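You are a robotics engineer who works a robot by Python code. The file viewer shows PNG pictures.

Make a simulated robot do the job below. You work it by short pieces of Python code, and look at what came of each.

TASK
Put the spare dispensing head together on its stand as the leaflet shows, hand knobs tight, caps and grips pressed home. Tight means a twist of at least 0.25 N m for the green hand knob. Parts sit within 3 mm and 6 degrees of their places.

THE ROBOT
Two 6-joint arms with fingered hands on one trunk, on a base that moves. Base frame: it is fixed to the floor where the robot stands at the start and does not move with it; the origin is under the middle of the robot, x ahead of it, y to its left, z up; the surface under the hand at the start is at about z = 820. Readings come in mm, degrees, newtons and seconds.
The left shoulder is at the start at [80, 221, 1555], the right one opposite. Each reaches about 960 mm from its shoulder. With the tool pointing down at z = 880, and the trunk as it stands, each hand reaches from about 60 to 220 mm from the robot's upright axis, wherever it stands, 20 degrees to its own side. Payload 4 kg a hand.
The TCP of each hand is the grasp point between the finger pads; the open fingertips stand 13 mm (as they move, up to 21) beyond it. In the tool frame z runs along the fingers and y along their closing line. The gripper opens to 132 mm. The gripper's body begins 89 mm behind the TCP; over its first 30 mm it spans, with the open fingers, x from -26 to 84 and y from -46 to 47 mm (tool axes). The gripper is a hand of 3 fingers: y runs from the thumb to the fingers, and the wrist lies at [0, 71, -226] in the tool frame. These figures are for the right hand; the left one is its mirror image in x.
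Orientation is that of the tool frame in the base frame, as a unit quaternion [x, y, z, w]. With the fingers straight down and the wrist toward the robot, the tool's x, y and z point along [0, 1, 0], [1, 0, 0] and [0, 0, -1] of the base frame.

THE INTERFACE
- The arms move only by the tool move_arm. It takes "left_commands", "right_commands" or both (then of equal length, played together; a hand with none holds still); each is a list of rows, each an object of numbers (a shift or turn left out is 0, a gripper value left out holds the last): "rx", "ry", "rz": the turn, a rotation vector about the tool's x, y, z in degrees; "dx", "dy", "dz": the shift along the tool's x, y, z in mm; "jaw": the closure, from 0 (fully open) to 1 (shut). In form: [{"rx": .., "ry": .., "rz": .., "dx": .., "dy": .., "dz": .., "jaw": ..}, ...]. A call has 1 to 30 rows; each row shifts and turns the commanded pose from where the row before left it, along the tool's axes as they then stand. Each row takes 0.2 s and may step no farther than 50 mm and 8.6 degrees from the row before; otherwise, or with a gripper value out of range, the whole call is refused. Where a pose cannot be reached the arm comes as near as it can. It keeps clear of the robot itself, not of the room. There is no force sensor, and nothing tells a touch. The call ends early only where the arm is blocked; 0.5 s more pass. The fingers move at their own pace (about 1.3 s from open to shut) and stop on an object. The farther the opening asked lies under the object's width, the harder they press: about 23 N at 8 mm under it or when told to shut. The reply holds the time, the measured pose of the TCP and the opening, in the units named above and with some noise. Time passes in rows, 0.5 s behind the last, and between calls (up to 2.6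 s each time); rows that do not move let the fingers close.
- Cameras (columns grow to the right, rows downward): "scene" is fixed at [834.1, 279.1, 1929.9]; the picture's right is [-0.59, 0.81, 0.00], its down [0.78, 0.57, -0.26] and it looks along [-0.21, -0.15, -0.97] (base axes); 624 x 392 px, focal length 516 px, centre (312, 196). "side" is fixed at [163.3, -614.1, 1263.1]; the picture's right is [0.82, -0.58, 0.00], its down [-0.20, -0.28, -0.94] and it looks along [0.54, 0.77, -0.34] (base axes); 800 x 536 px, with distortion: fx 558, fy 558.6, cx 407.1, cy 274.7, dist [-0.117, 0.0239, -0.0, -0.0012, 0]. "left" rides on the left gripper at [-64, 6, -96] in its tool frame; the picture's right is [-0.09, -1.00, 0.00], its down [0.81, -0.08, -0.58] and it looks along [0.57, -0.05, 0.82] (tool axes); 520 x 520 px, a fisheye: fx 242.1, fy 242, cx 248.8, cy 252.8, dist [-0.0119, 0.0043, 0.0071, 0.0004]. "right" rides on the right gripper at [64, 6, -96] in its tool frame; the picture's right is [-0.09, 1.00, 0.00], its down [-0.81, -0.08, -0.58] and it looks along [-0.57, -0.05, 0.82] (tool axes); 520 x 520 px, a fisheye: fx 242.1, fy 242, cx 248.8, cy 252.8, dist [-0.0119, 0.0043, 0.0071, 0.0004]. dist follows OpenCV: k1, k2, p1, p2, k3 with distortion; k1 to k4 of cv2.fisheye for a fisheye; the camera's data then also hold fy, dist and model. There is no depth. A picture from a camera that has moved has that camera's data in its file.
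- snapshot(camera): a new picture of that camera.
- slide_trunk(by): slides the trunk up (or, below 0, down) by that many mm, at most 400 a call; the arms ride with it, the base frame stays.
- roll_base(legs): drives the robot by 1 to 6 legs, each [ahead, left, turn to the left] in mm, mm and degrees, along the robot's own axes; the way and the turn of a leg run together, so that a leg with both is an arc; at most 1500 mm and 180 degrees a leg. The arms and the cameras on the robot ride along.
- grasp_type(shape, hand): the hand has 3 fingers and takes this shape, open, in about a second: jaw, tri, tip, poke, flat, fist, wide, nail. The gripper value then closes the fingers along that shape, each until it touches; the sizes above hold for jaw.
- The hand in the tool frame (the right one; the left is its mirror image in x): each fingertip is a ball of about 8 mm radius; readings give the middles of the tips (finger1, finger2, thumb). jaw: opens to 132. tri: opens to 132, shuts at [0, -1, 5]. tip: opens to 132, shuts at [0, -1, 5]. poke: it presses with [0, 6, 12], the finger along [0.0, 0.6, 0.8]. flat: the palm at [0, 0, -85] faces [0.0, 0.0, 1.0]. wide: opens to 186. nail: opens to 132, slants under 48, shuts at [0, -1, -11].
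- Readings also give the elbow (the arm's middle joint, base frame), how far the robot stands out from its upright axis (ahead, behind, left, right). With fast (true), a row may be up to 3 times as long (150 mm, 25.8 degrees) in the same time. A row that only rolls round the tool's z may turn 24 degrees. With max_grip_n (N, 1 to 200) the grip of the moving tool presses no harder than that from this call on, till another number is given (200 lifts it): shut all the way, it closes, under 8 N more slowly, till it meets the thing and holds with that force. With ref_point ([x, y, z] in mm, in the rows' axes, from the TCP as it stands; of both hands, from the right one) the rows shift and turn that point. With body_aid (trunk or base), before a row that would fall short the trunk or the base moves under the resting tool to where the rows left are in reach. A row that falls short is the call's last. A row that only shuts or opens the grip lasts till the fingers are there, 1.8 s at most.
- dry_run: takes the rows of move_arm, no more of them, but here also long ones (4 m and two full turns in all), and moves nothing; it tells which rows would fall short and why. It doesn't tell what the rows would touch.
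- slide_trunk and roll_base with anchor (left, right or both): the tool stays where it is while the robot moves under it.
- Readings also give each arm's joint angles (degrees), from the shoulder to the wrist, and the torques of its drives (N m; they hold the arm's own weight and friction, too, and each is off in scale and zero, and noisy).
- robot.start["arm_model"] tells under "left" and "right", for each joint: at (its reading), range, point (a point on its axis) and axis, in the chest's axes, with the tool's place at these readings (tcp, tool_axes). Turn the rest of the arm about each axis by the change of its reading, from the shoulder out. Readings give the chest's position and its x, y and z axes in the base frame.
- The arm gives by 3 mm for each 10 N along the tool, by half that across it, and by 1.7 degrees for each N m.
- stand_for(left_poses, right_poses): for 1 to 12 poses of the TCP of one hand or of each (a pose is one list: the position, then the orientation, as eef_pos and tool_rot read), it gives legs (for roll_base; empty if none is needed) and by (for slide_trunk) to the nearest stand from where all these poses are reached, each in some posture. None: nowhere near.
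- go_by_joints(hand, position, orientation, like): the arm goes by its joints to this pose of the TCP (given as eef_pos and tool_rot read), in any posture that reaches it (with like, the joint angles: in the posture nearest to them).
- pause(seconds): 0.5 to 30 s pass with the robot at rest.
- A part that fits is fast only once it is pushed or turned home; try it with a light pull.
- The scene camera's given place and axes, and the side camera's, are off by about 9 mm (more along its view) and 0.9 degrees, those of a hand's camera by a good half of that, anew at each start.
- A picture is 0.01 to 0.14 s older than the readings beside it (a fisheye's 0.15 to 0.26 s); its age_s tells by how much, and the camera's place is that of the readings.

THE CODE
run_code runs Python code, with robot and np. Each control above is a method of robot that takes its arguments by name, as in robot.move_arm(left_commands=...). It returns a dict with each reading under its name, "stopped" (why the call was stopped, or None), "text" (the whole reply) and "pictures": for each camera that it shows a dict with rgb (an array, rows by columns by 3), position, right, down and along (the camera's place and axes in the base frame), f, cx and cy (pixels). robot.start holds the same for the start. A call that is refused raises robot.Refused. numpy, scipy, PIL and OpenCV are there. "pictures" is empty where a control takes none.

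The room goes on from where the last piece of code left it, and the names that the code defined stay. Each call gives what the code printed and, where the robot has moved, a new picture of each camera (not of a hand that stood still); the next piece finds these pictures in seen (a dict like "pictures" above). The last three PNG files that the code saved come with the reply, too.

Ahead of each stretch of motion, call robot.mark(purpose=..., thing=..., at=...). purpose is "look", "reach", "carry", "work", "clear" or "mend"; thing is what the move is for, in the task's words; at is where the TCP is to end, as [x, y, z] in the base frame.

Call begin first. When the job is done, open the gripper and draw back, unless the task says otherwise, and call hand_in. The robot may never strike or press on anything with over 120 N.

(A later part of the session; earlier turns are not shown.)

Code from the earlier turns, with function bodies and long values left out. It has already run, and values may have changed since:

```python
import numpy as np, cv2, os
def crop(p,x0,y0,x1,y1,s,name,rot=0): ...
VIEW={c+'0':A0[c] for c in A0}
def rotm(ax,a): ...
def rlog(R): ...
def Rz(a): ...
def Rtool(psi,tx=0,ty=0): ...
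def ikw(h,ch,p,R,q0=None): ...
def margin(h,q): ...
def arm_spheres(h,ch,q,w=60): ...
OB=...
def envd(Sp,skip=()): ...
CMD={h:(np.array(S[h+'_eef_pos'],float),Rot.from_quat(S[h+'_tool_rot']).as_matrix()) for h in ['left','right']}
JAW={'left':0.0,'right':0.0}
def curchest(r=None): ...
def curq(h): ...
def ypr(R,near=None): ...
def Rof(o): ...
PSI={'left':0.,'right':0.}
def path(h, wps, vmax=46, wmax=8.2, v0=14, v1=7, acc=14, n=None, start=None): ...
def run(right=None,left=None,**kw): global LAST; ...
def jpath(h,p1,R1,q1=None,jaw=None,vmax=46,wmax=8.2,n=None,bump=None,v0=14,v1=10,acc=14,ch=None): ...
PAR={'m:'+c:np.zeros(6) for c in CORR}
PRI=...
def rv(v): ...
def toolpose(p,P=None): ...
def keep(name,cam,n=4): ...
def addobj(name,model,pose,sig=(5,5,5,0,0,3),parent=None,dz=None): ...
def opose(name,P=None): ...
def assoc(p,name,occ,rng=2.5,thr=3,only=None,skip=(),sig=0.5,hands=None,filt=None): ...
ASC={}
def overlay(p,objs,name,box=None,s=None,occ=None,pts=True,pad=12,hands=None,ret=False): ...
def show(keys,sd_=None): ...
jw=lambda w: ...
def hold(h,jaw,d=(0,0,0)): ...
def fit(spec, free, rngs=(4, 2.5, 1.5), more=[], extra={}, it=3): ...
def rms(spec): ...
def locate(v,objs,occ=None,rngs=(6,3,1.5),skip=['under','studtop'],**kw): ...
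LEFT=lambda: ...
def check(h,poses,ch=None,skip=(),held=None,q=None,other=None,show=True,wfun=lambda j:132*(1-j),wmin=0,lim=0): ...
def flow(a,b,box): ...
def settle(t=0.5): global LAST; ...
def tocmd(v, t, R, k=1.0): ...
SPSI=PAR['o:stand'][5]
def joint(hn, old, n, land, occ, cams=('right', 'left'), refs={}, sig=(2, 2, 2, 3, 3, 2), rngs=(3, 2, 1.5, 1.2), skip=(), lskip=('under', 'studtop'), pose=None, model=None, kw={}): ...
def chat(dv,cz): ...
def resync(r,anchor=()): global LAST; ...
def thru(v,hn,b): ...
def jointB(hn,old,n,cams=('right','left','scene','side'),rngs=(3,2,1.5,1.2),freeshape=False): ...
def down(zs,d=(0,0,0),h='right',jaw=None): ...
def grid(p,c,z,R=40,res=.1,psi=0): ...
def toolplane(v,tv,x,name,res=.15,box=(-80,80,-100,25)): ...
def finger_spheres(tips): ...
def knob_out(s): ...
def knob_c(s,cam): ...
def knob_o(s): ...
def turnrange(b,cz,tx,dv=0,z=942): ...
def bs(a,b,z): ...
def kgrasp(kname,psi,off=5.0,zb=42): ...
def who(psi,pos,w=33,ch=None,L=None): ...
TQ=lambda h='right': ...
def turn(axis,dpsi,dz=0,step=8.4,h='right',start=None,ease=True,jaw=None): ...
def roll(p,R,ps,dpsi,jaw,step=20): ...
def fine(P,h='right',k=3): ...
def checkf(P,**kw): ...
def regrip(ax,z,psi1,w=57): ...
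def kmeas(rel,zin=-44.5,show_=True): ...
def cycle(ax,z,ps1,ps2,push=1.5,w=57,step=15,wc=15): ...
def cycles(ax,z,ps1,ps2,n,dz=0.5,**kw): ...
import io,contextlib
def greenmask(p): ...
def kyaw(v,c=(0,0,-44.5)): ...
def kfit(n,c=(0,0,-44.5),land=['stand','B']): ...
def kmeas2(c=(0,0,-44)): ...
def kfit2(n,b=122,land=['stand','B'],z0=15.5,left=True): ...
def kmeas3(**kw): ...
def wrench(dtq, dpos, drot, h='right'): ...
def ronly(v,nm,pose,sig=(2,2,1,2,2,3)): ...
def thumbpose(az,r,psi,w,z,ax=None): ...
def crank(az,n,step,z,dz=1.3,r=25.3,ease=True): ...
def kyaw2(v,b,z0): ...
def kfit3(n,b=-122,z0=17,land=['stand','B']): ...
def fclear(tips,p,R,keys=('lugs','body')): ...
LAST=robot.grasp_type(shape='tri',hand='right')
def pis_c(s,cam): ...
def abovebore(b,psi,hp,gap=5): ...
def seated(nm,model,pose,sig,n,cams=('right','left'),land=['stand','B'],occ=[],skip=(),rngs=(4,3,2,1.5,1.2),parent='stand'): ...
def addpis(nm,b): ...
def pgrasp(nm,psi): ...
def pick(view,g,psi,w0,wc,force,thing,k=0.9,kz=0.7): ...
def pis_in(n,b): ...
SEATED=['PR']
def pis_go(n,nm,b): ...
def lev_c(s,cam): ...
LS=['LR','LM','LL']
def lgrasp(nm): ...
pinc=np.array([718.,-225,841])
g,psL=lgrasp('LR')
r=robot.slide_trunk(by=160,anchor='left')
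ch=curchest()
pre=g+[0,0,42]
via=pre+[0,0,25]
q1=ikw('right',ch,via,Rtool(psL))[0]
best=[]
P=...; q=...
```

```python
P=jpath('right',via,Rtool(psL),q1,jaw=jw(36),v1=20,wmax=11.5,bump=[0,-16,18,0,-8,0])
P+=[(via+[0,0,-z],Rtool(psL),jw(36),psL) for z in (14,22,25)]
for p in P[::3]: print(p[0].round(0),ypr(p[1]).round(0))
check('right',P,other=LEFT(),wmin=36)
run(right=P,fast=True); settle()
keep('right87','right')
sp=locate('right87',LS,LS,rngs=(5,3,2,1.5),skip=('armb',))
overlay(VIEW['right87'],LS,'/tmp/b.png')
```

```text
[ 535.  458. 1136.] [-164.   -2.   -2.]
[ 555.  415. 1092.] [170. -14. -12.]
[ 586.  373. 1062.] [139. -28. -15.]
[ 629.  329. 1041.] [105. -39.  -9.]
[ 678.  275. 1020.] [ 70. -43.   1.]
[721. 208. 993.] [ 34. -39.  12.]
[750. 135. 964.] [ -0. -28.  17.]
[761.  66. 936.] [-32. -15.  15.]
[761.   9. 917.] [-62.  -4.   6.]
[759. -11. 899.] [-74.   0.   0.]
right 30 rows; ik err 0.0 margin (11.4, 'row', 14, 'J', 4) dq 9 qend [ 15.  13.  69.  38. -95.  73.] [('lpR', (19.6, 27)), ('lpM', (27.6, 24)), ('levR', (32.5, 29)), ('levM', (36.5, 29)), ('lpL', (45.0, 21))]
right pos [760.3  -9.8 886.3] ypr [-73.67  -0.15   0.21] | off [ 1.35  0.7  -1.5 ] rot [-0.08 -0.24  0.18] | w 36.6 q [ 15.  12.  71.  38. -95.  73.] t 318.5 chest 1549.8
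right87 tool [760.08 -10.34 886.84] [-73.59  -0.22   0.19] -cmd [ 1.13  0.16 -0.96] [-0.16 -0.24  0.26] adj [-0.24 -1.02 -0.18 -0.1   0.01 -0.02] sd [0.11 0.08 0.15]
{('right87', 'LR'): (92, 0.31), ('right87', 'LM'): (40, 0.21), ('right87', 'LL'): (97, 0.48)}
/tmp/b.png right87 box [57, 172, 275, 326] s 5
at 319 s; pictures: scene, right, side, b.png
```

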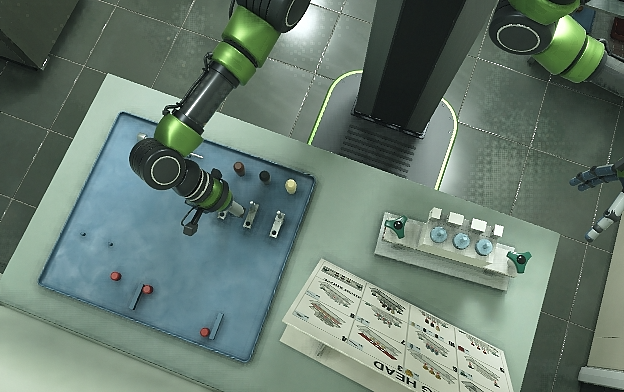

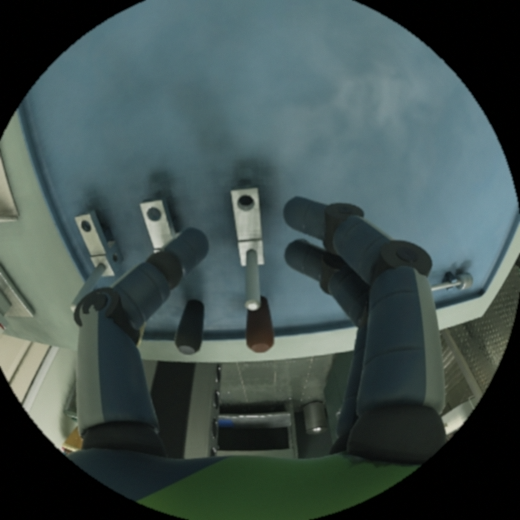

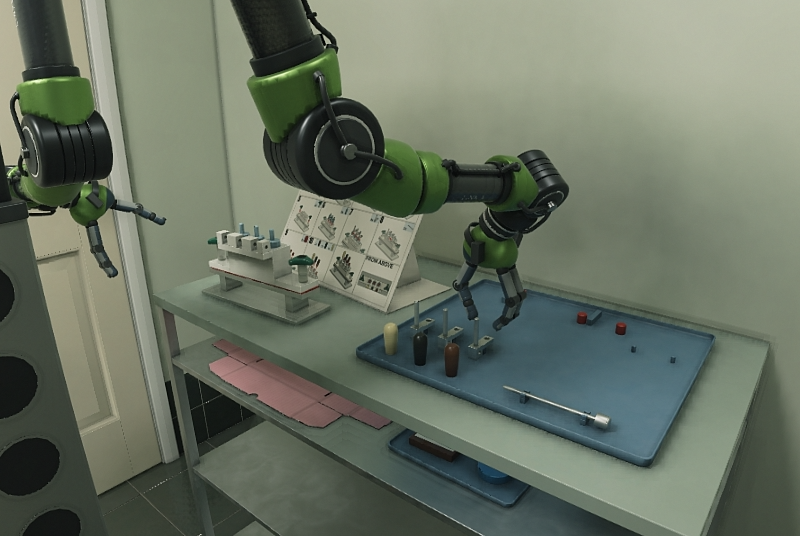

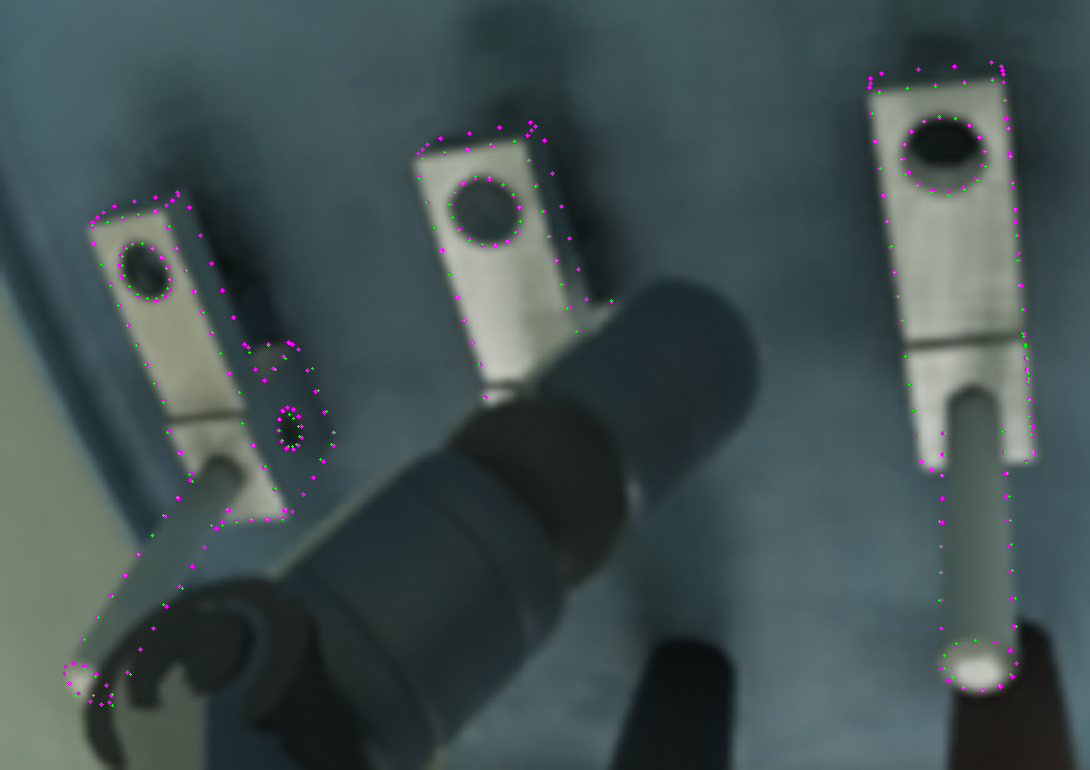

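```python
GX=31; GZ=20.5
g,psL=lgrasp('LR')
pick('right87',g,psL,28,5,12,'lever')
def lev_inhand(n):
    keep('right'+n,'right'); addobj('hl','lever',[0,-GX,-GZ,0,0,90],(2,2,1.5,2,2,2),'right'+n)
    sp=[('right'+n,'hl',dict(occ=['hl'],skip=('armb',)))]; G,sd_=fit(sp,['o:hl'],(4,2.5,1.5)); show(['o:hl'],sd_); rms(sp)
    overlay(VIEW['right'+n],['hl'],'/tmp/b.png',pad=40)
lev_inhand('88')
```

```text
right pos [759.   -8.1 845.2] ypr [-74.02   0.26  -0.2 ] | off [ 0.59  2.41 -0.87] rot [0.04 0.02 0.1 ] | w 13.2 q [ 15.  15.  60.  38. -89.  68.] t 321.2 chest 1549.8
[[11.9, 14.1, 5.3], [-12.6, 13.8, 4.8], [0.0, -14.0, 3.2]]
o:hl [  0.28 -31.53 -20.15   0.17  -0.19  91.5 ] [0.09 0.29 0.19 0.14 0.39 0.16]
{('right88', 'hl'): (83, 0.49)}
/tmp/b.png right88 box [183, 172, 309, 421] s 4
at 321 s; pictures: scene, right, side, b.png
```

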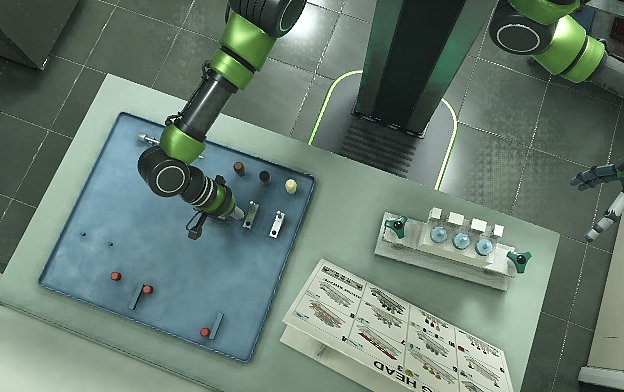

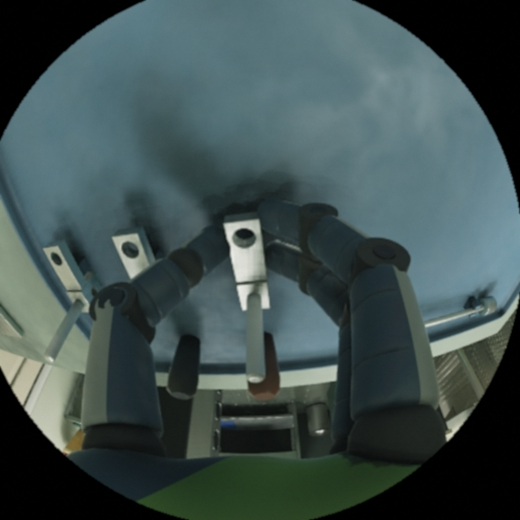

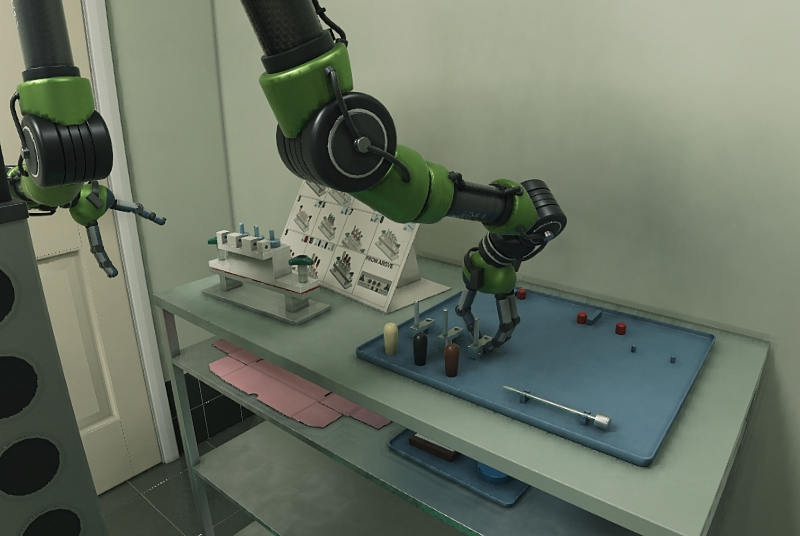

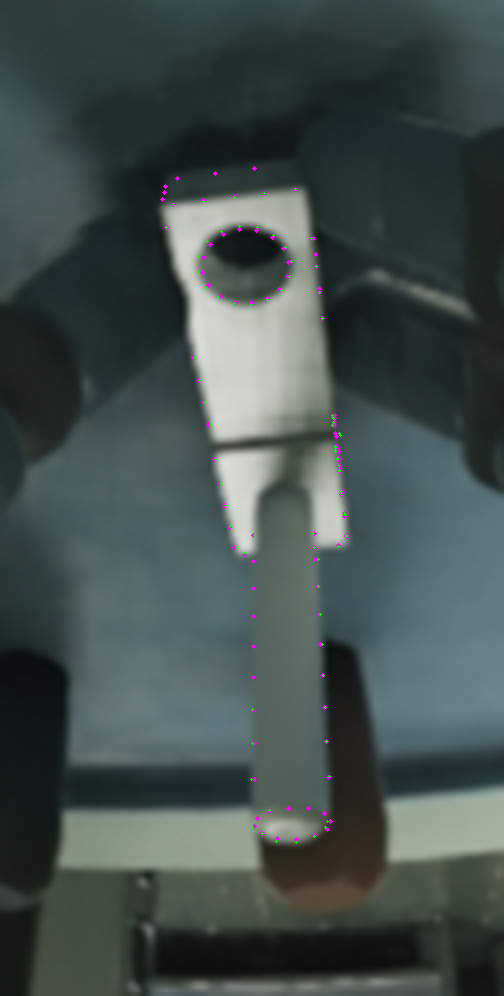

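```python
sp=[('right88','hl',dict(occ=['hl'])),('right87','LR',dict(occ=LS)),('right87','LL',dict(occ=LS))]
s0=PAR['s:lever'].copy(); PAR['s:lever'][6]=12.0; PRI['s:lever']=(PAR['s:lever'].copy(),np.array([.1,.1,.2,.1,.05,.2,1,.1,.1,.1,.3,.2,.1]))
G,sd_=fit(sp,['o:hl','s:lever'],(2,1.5,1.2)); show(['s:lever','o:hl'],sd_)
OB.pop('levR'); OB.pop('lpR')
HL=np.array([[-31,0,9,11.5],[-31,0,-12,4],[-31,0,-30,4],[-31,0,-46,4],[-10,0,4.5,6],[7,0,4.5,6]])
def lev_target(b,hl='hl',dz=25.5):
    a=PAR['o:'+hl]; psi=SPSI-a[5]; return bs(-35.8,b,70+dz)-Rz(psi)@a[:3],psi
tgt,psT=lev_target(44); print(tgt,psT)
p0=CMD['right'][0]
W=[(p0+[0,0,20],PSI['right'],None),(p0+[-4,14,85],-74,None),((680,170,1000),-73,None),(tgt+[40,-110,24],-72,None),(tgt+[6,-17,18],psT,None),(tgt,psT,None)]
P=path('right',W,v0=10,v1=7)
check('right',P,held=HL,other=LEFT(),skip=('table',),wmin=14)
robot.mark(purpose='carry',thing='lever',at=[float(x) for x in tgt-[0,0,19]])
run(right=P); settle(); print(LAST['right_fingertips'])
for cam in ('right','left','side'): keep(cam+'89',cam)
LREF={'hole':(35.8,0,12),'blocktop':(0,0,21.4)}
sp=joint('hl89','hl','89',['stand','B']+SEATED,['stand','B']+SEATED,refs=LREF,sig=(1.5,1.5,1.5,3,3,2),lskip=('under','studtop','bot'))
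overlay(VIEW['right89'],['hl89','B']+SEATED,'/tmp/c.png',box=(180,170,330,400))
overlay(VIEW['left89'],['hl89','B']+SEATED,'/tmp/a.png',box=(280,270,400,390),hands=[VIEW['left89'],VIEW['right89']])
```

```text
s:lever {'bl': 10.23, 'bw': 7.85, 'BH': 21.41, 'L': 44.69, 'aw': 7.97, 'z1': 19.52, 'z0': 12.14, 'hx': 35.63, 'hr': 5.08, 'pr': 3.95, 'PH': 70.02, 'cz': 10.72, 'cr': 3.5}
o:hl [  0.29 -31.39 -20.06   0.14  -0.17  91.56] [0.09 0.32 0.23 0.14 0.44 0.14]
[526.05 463.74 993.95] -71.73813802829379
right 17 rows; ik err 0.0 margin (13.7, 'row', 3, 'J', 4) dq 9 qend [-49.  23.  73.  29. -68. 132.] [('PLs', (0.4, 16)), ('lugs', (3.1, 16)), ('PMs', (13.8, 16)), ('PL', (19.5, 16)), ('PRs', (22.3, 12))]
right pos [524.2 466.6 991.6] ypr [-71.36  -0.07   0.45] | off [-1.85  2.86 -2.35] rot [ 0.07 -0.45  0.38] | w 10.7 q [-50.  22.  74.  28. -68. 132.] t 325.4 chest 1548.5
[[12.3, 11.3, 4.8], [-11.7, 11.8, 5.1], [-0.2, -10.8, 1.8]]
o:hl89 [  0.66 -29.47 -21.11   1.07  -4.12  92.15] [0.12 0.32 0.25 0.36 0.55 0.17]
{('right89', 'stand'): (52, 0.41), ('right89', 'B'): (106, 0.46), ('right89', 'PR'): (38, 0.57), ('right89', 'PM'): (23, 0.6), ('right89', 'PL'): (18, 0.58), ('right89', 'hl89'): (44, 0.56), ('left89', 'stand'): (64, 0.39), ('left89', 'B'): (180, 0.44), ('left89', 'PM'): (8, 0.44), ('left89', 'PL'): (28, 0.52), ('left89', 'hl89'): (42, 0.56)}
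right89 -cmd [-0.73  0.36 -1.66] [ 0.09 -0.45  0.58]
hl89 tilt [-4.54 -1.09] yaw 1.14 {'origin': array([-34.16,  43.93,  96.12]), 'hole': array([  0.57,  44.41, 110.93]), 'blocktop': array([-35.86,  43.52, 117.45])}
/tmp/c.png right89 box [180, 170, 330, 400] s 4
/tmp/a.png left89 box [280, 270, 400, 390] s 9
at 326 s; pictures: scene, right, side, c.png, a.png
```

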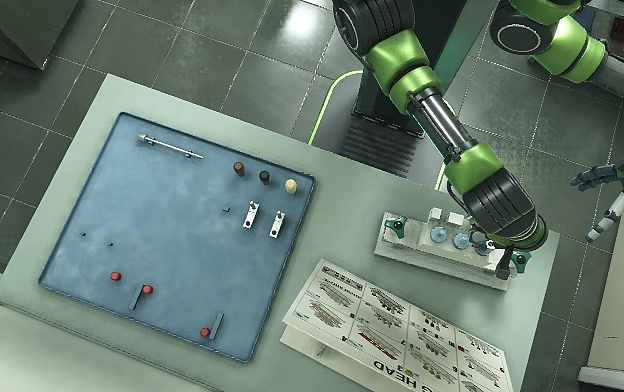

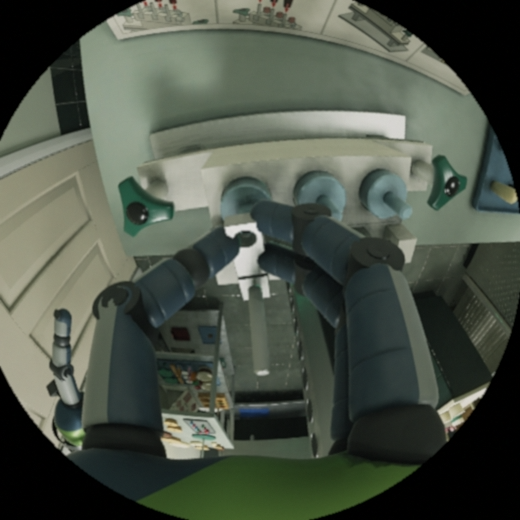

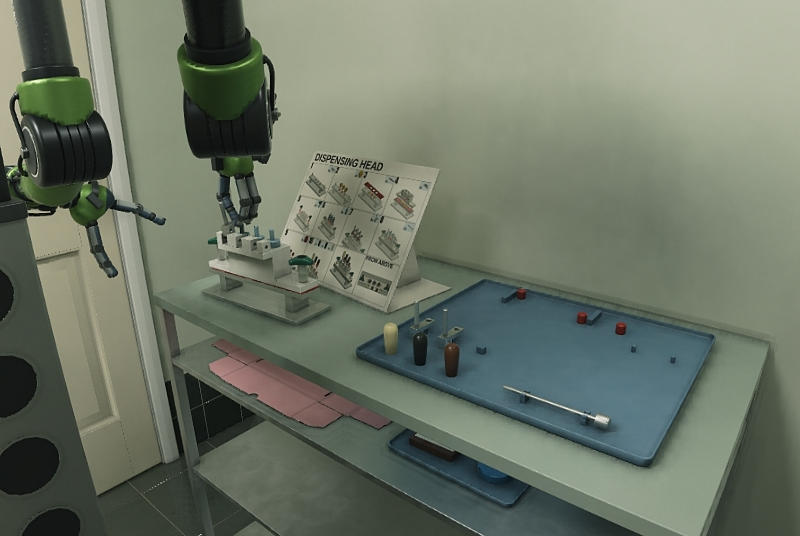

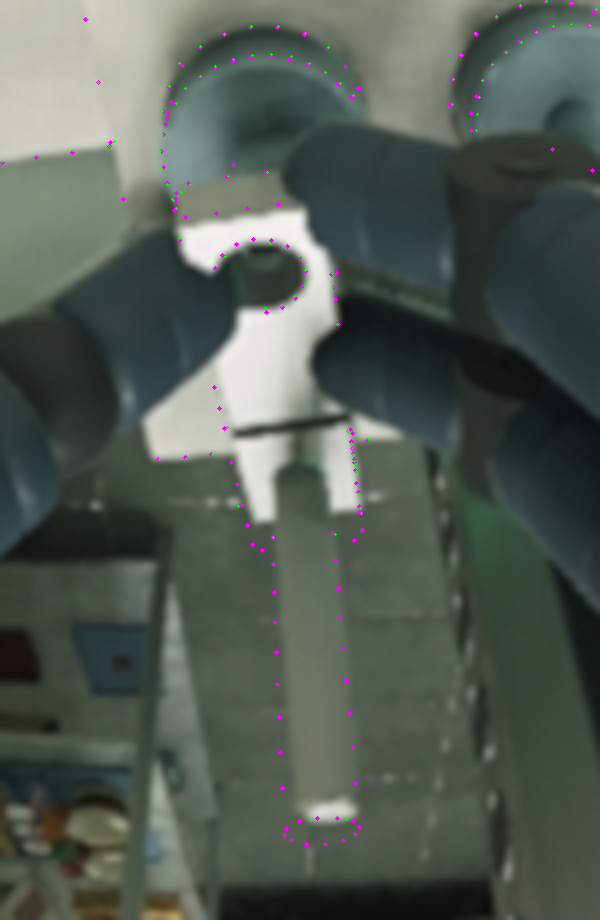

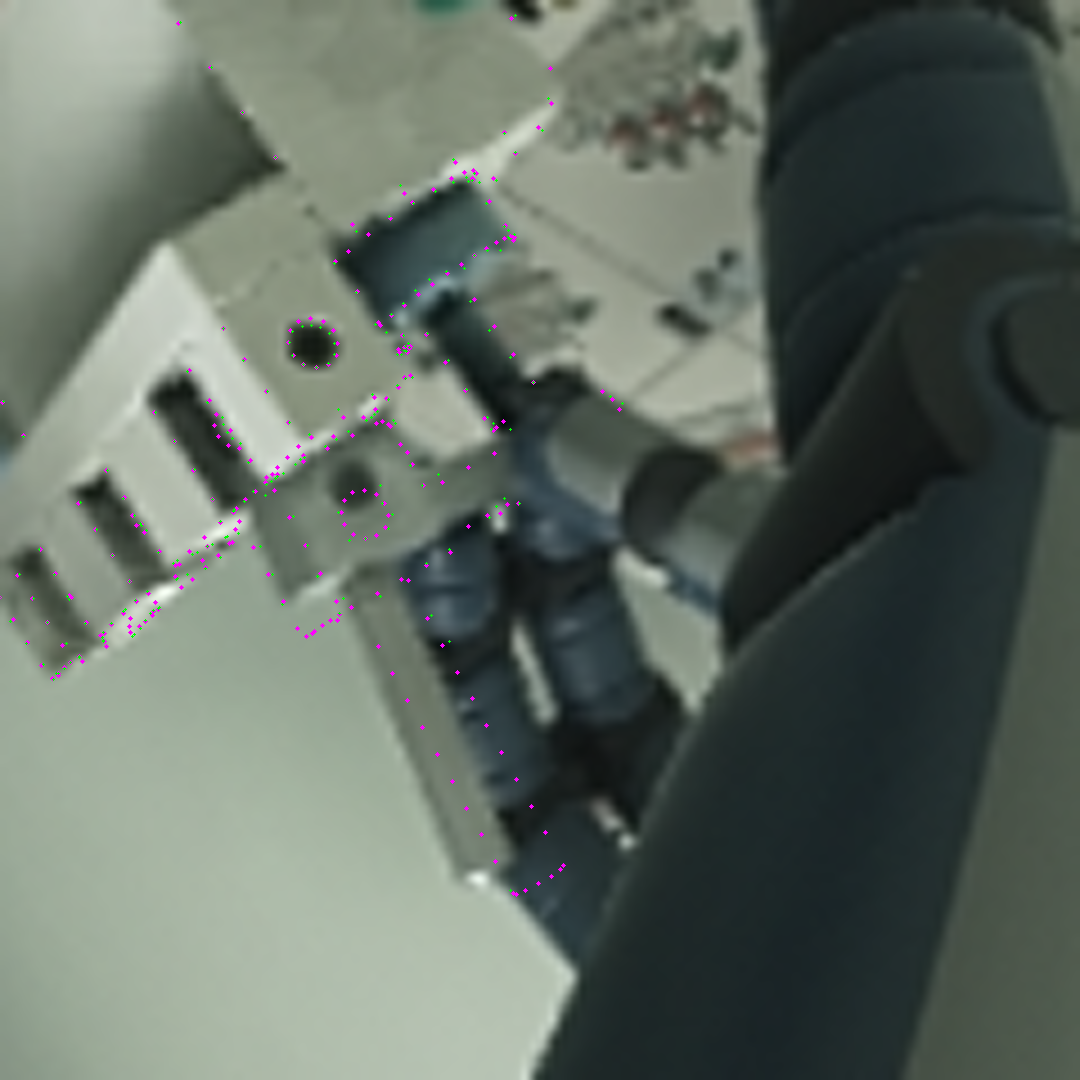

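```python
for cam in ('right','left'): keep(cam+'90',cam)
print(flow(VIEW['right89']['rgb'],VIEW['right90']['rgb'],(240,285,280,380)),flow(VIEW['left89']['rgb'],VIEW['left90']['rgb'],(305,315,335,365)))
def levfit(n,starts,land=None,occ=None):
    land=land or ['stand','B']+SEATED; best=None
    for pit,dz,rol in starts:
        Q=Rz(92)@rv(np.array([rol,pit,0.])); o=np.array([0.3,0,-4.3+dz])-Q@np.array([31.3,0,15.8])
        with contextlib.redirect_stdout(io.StringIO()):
            sp=joint('hl'+n,'hl',n,land,occ or land,refs=LREF,sig=(2,2,3,4,5,2),lskip=('under','studtop','bot'),pose=[*o,rol,pit,92],rngs=(4,3,2,1.5))
        G=[assoc(VIEW[v],o_,**{'rng':1.0,**kw}) for v,o_,kw in sp if o_=='hl'+n]; sc=sum(len(ASC[(v,o_)][0]) for v,o_,kw in sp if o_=='hl'+n)
        print(pit,dz,rol,sc,PAR['o:hl'+n].round(1))
        if best is None or sc>best[0]: best=(sc,PAR['o:hl'+n].copy())
    return joint('hl'+n,'hl',n,land,occ or land,refs=LREF,sig=(2,2,3,4,5,2),lskip=('under','studtop','bot'),pose=best[1],rngs=(2,1.5,1.2))
sp=levfit('90',[(-7,-1,1),(-9,-2,2),(-11,-2,2),(-13,-2,2)])
overlay(VIEW['right90'],['hl90','B']+SEATED,'/tmp/c.png',box=(180,170,330,400))
overlay(VIEW['left90'],['hl90','B']+SEATED,'/tmp/a.png',box=(280,270,400,390),hands=[VIEW['left90'],VIEW['right90']])
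```

```text
[-0.  0.] [-0.  0.]
-7 -1 1 143 [  0.4 -27.  -25.4   1.7 -11.   92.2]
-9 -2 2 143 [  0.3 -27.  -25.4   1.7 -11.   92.2]
-11 -2 2 143 [  0.3 -26.9 -25.4   1.7 -11.   92.2]
-13 -2 2 143 [  0.3 -26.9 -25.4   1.7 -11.1  92.2]
o:hl90 [  0.35 -26.85 -25.29   1.69 -11.08  92.14] [0.12 0.22 0.13 0.21 0.26 0.15]
{('right90', 'stand'): (52, 0.35), ('right90', 'B'): (107, 0.5), ('right90', 'PR'): (43, 0.58), ('right90', 'PM'): (23, 0.51), ('right90', 'PL'): (18, 0.58), ('right90', 'hl90'): (72, 0.39), ('left90', 'stand'): (65, 0.39), ('left90', 'B'): (180, 0.44), ('left90', 'PM'): (7, 0.41), ('left90', 'PL'): (28, 0.52), ('left90', 'hl90'): (71, 0.43)}
right90 -cmd [-0.66  0.16 -1.62] [ 0.17 -0.42  0.58]
hl90 tilt [-11.42  -1.92] yaw 0.99 {'origin': array([-31.51,  44.02,  92.01]), 'hole': array([  1.17,  44.22, 110.92]), 'blocktop': array([-35.78,  43.3 , 112.97])}
/tmp/c.png right90 box [180, 170, 330, 400] s 4
/tmp/a.png left90 box [280, 270, 400, 390] s 9
at 326 s; pictures: c.png, a.png
```

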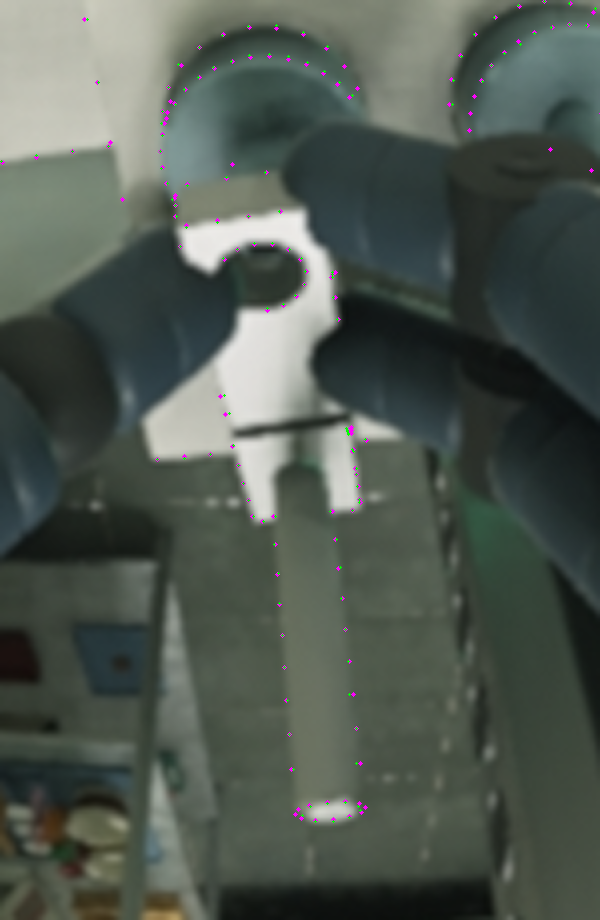

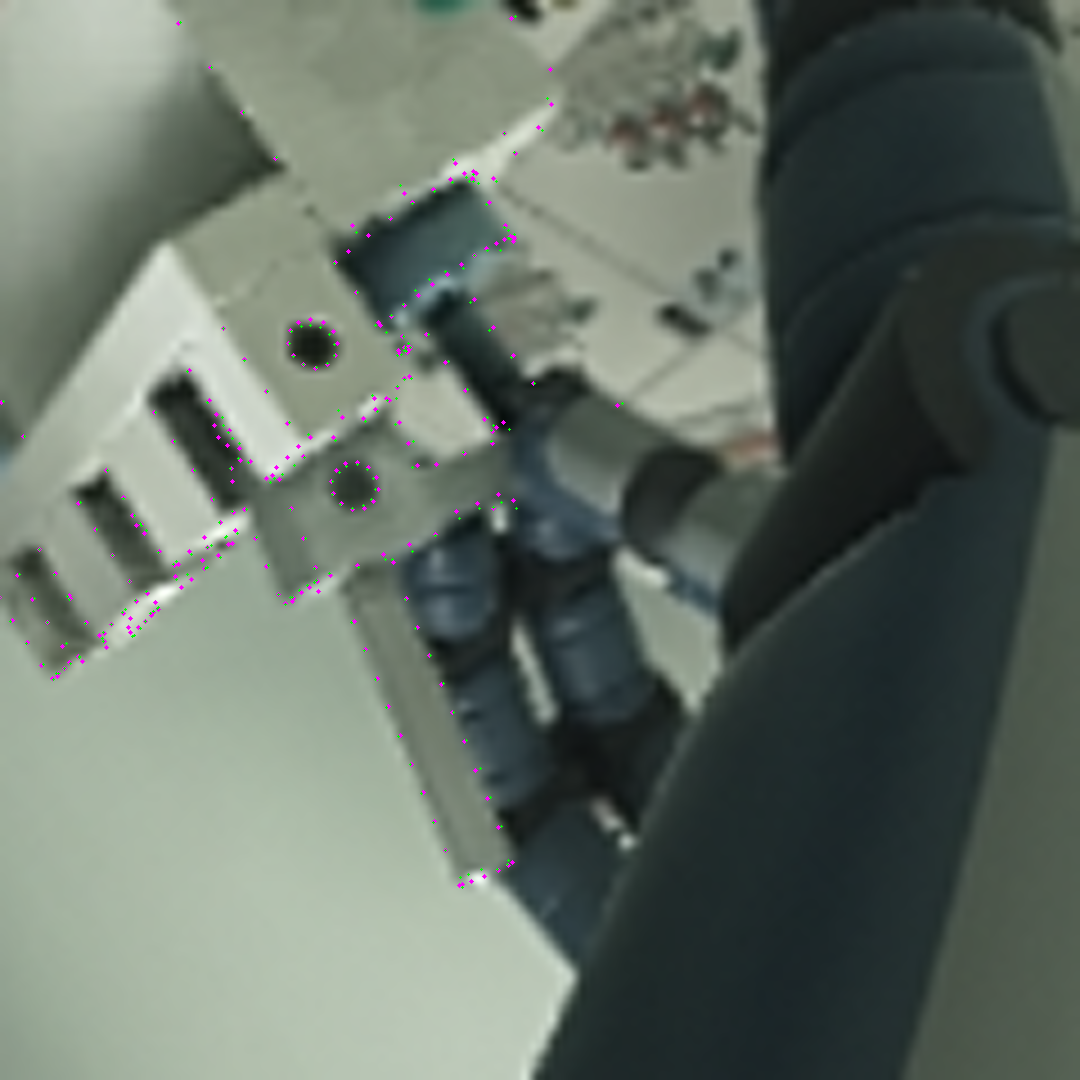

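```python
def levposes(n,b,steps,stem=(-0.1,0.05)):
    v='right'+n; t,R=toolpose(VIEW[v]); to,Ro=opose('hl'+n); ts,Rs=opose('stand'); out=[]
    Rr=Rs.T@Ro; w0=rlog(Rr); h0=Rs.T@(to+Ro@np.array([35.7,0,12.])-ts)
    for f,fa,z in steps:
        w=w0*f; a=np.linalg.norm(w); Rn=Rs@(rotm(w/a,a) if a>1e-9 else np.eye(3)); hc=np.r_[h0[:2]*fa+(1-fa)*np.array([stem[0],b+stem[1]]),z]
        Q=Rn@Ro.T; tn=ts+Rs@hc+Q@(t-to-Ro@np.array([35.7,0,12.])); pc,o=tocmd(v,tn,Q@R); out.append((pc,Rof(o),JAW['right'],o[0]))
    return out
P=levposes('90',44,[(.68,.3,109.6),(.36,0,108),(.12,0,106),(0,0,103.5)])
for p in P: print(p[0].round(1),ypr(p[1]).round(1))
check('right',P,other=LEFT(),wmin=10,lim=-3)
robot.mark(purpose='carry',thing='lever',at=[float(x) for x in P[-1][0]-[0,0,8]])
a=TQ(); run(right=P); print(TQ()-a,LAST['right_fingertips'])
for cam in ('right','left'): keep(cam+'91',cam,2)
sp=levfit('91',[(-11,-1,2),(-14,-1,2),(-18,-1,2)])
overlay(VIEW['right91'],['hl91','B']+SEATED,'/tmp/c.png',box=(180,170,330,400))
overlay(VIEW['left91'],['hl91','B']+SEATED,'/tmp/a.png',box=(280,270,400,390),hands=[VIEW['left91'],VIEW['right91']])
```

```text
[525.7 463.6 993. ] [-72.1  -0.7  -3.7]
[525.8 463.7 991.8] [-72.5  -1.4  -7.3]
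[526.1 463.9 990. ] [-72.8  -2.  -10.1]
[526.2 464.  987.6] [-72.9  -2.2 -11.4]
right 4 rows; ik err 0.0 margin (38.4, 'row', 2, 'J', 5) dq 4 qend [-47.  30.  61.  35. -72. 134.] [('PLs', (0.5, 3)), ('lugs', (9.2, 3)), ('PMs', (10.2, 3)), ('PL', (11.5, 3)), ('PM', (16.9, 3))]
right pos [522.8 465.1 986.4] ypr [-72.67  -2.46 -11.28] | off [-3.45  1.12 -1.2 ] rot [-0.16 -0.21  0.26] | w 10.8 q [-47.  29.  62.  34. -72. 134.] t 327.2 chest 1548.5
[ 0.58  1.28  0.07 -0.47  0.13 -0.34  0.06] [[12.8, 10.5, 4.4], [-12.1, 12.3, 4.4], [-0.2, -10.8, 1.8]]
-11 -1 2 140 [  0.4 -27.2 -25.1   1.9 -10.6  92.3]
-14 -1 2 141 [  0.4 -27.2 -25.2   1.9 -10.6  92.3]
-18 -1 2 126 [  0.3 -26.9 -26.4   1.9 -11.7  92.2]
o:hl91 [  0.42 -27.23 -25.06   1.87 -10.45  92.33] [0.12 0.23 0.13 0.19 0.28 0.16]
{('right91', 'stand'): (51, 0.5), ('right91', 'B'): (135, 0.41), ('right91', 'PR'): (38, 0.68), ('right91', 'PM'): (28, 0.42), ('right91', 'PL'): (18, 0.39), ('right91', 'hl91'): (70, 0.39), ('left91', 'stand'): (64, 0.38), ('left91', 'B'): (175, 0.45), ('left91', 'PM'): (5, 0.63), ('left91', 'PL'): (23, 0.55), ('left91', 'hl91'): (70, 0.5)}
right91 -cmd [-1.35  0.09 -0.76] [ 0.36 -0.56  0.44]
hl91 tilt [ 0.42 -0.24] yaw 0.02 {'origin': array([-36.73,  44.24,  92.54]), 'hole': array([ -0.85,  44.2 , 104.27]), 'blocktop': array([-36.58,  44.15, 113.94])}
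/tmp/c.png right91 box [180, 170, 330, 400] s 4
/tmp/a.png left91 box [280, 270, 400, 390] s 9
at 327 s; pictures: scene, right, side, c.png, a.png
```

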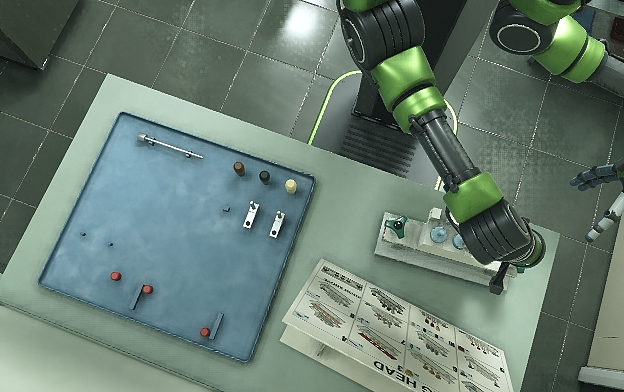

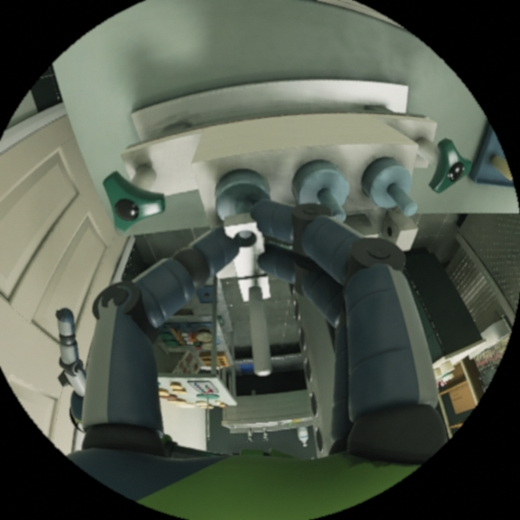

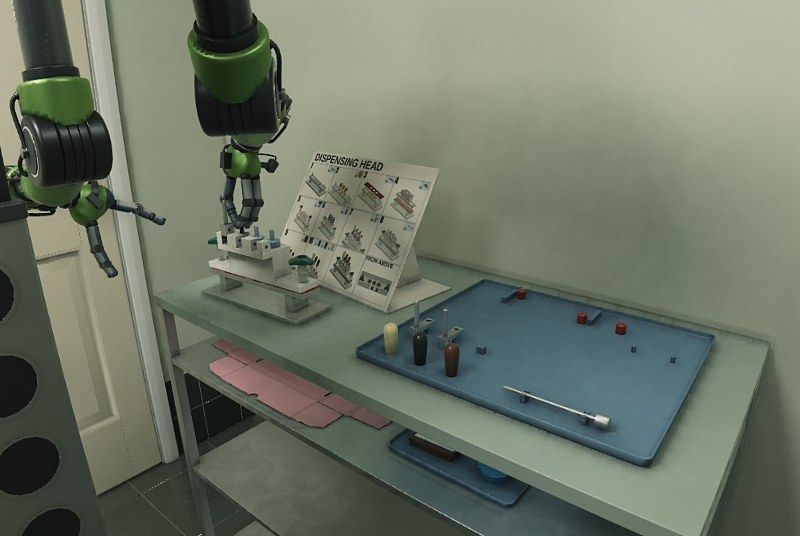

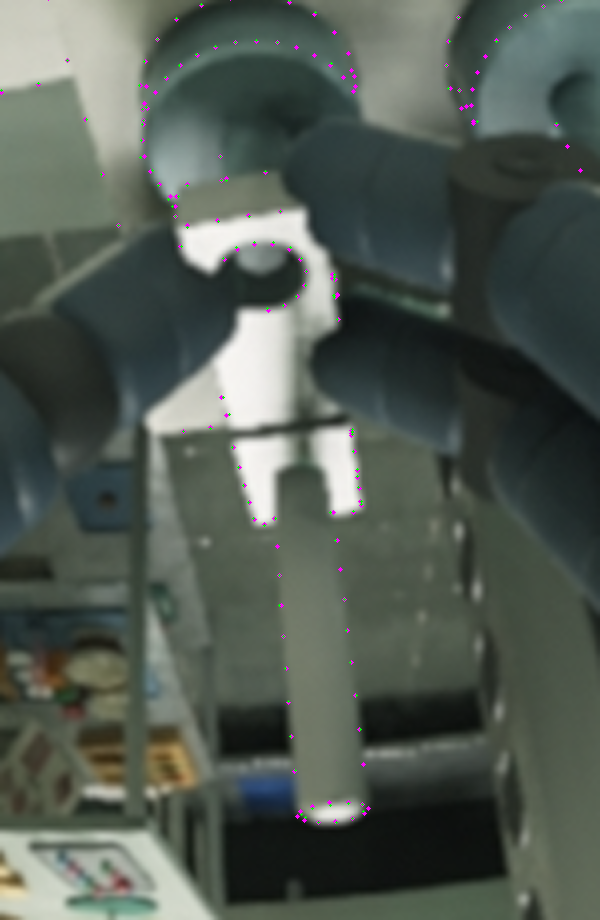

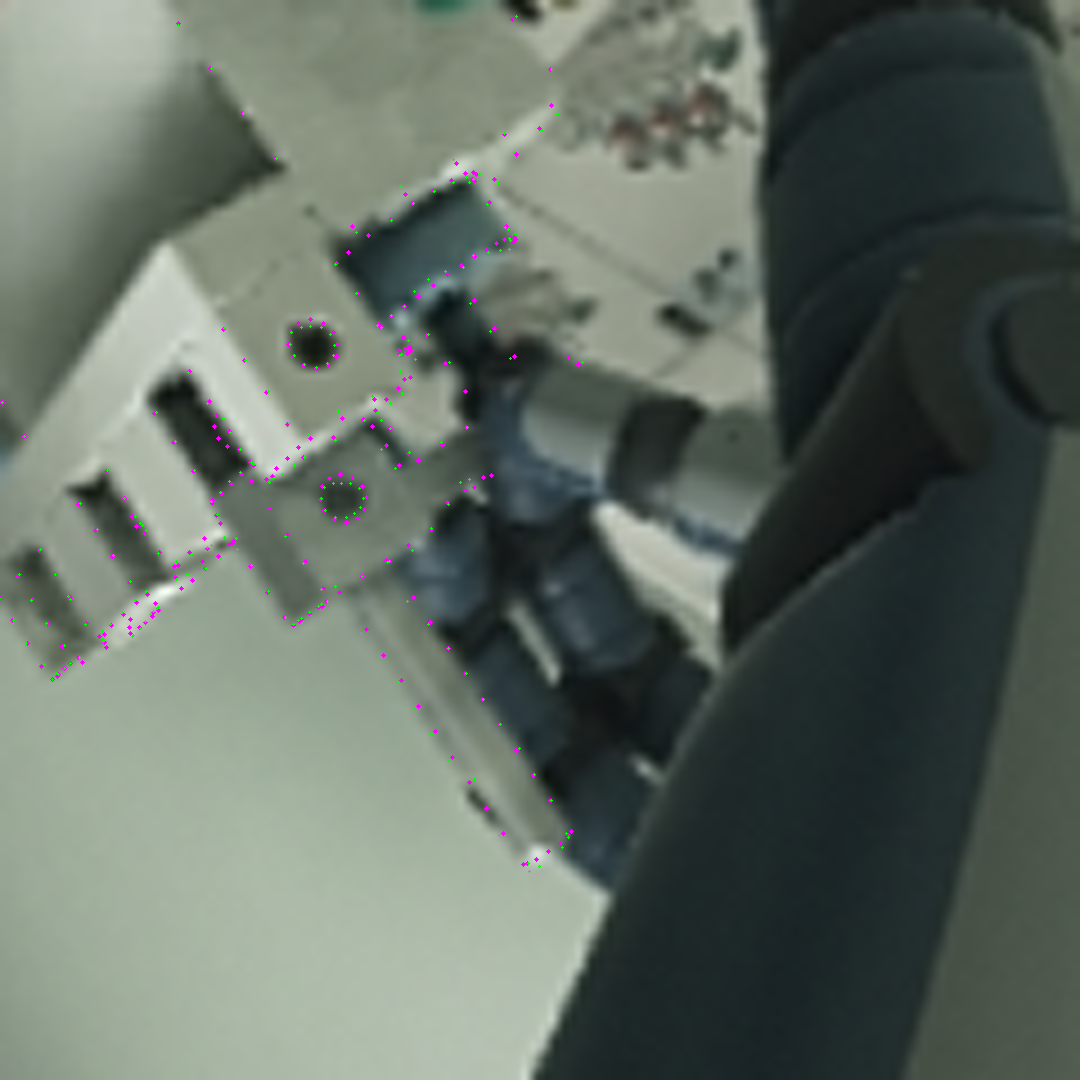

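```python
P=levposes('91',44,[(0,.2,101.5),(0,0,98),(0,0,95.2)],stem=(0.05,0.05))
print([fclear([[12.8,17.5,4.6],[-12.1,17.5,4.6],[0,-17.5,3]],P[-1][0],P[-1][1],('lugs','PL','PMs','PM'))])
a=TQ(); run(right=P); print(TQ()-a,LAST['right_fingertips'])
robot.mark(purpose='clear',thing='lever',at=[float(x) for x in CMD['right'][0]])
run(right=hold('right',jw(20))); print(LAST['right_fingertips'])
for cam in ('right','left'): keep(cam+'92',cam)
seated('VL','lever',[-35.8,44.1,73.6,0,0,0],(1.5,.6,3,1,3,1),'92',land=['stand','B','PR','PM'],occ=['PL'],skip=('bot',))
overlay(VIEW['right92'],['VL','B'],'/tmp/c.png',box=(180,170,330,400),occ=['VL','B']+SEATED)
overlay(VIEW['left92'],['VL','B'],'/tmp/a.png',box=(280,270,400,390),hands=[VIEW['left92'],VIEW['right92']],occ=['VL','B']+SEATED)
```

```text
[{'lugs': 3.2, 'PL': 4.2, 'PMs': 2.9, 'PM': 7.8}]
right pos [525.4 465.7 978.6] ypr [-72.44  -2.39 -10.82] | off [-1.77  1.51  0.1 ] rot [ 0.12 -0.17  0.51] | w 10.9 q [-47.  30.  60.  35. -71. 133.] t 328.3 chest 1548.5
[-0.26 -0.13 -0.3   0.86 -0.17  0.22 -0.03] [[12.8, 10.5, 4.4], [-12.1, 12.3, 4.4], [-0.2, -10.8, 1.8]]
right pos [526.3 466.5 977.8] ypr [-72.55  -2.4  -10.82] | off [-0.87  2.31 -0.7 ] rot [ 0.11 -0.17  0.4 ] | w 19.2 q [-47.  30.  60.  35. -71. 133.] t 330.4 chest 1548.5
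[[12.5, 18.6, 5.2], [-11.7, 18.5, 4.2], [0.3, -18.5, 4.1]]
o:VL [-34.23  44.24  74.11   0.15   0.21   1.08] [0.25 0.1  0.14 0.15 0.32 0.14]
{('right92', 'VL'): (104, 0.41), ('left92', 'VL'): (55, 0.53)}
/tmp/c.png right92 box [180, 170, 330, 400] s 4
/tmp/a.png left92 box [280, 270, 400, 390] s 9
at 330 s; pictures: scene, right, side, c.png, a.png
```

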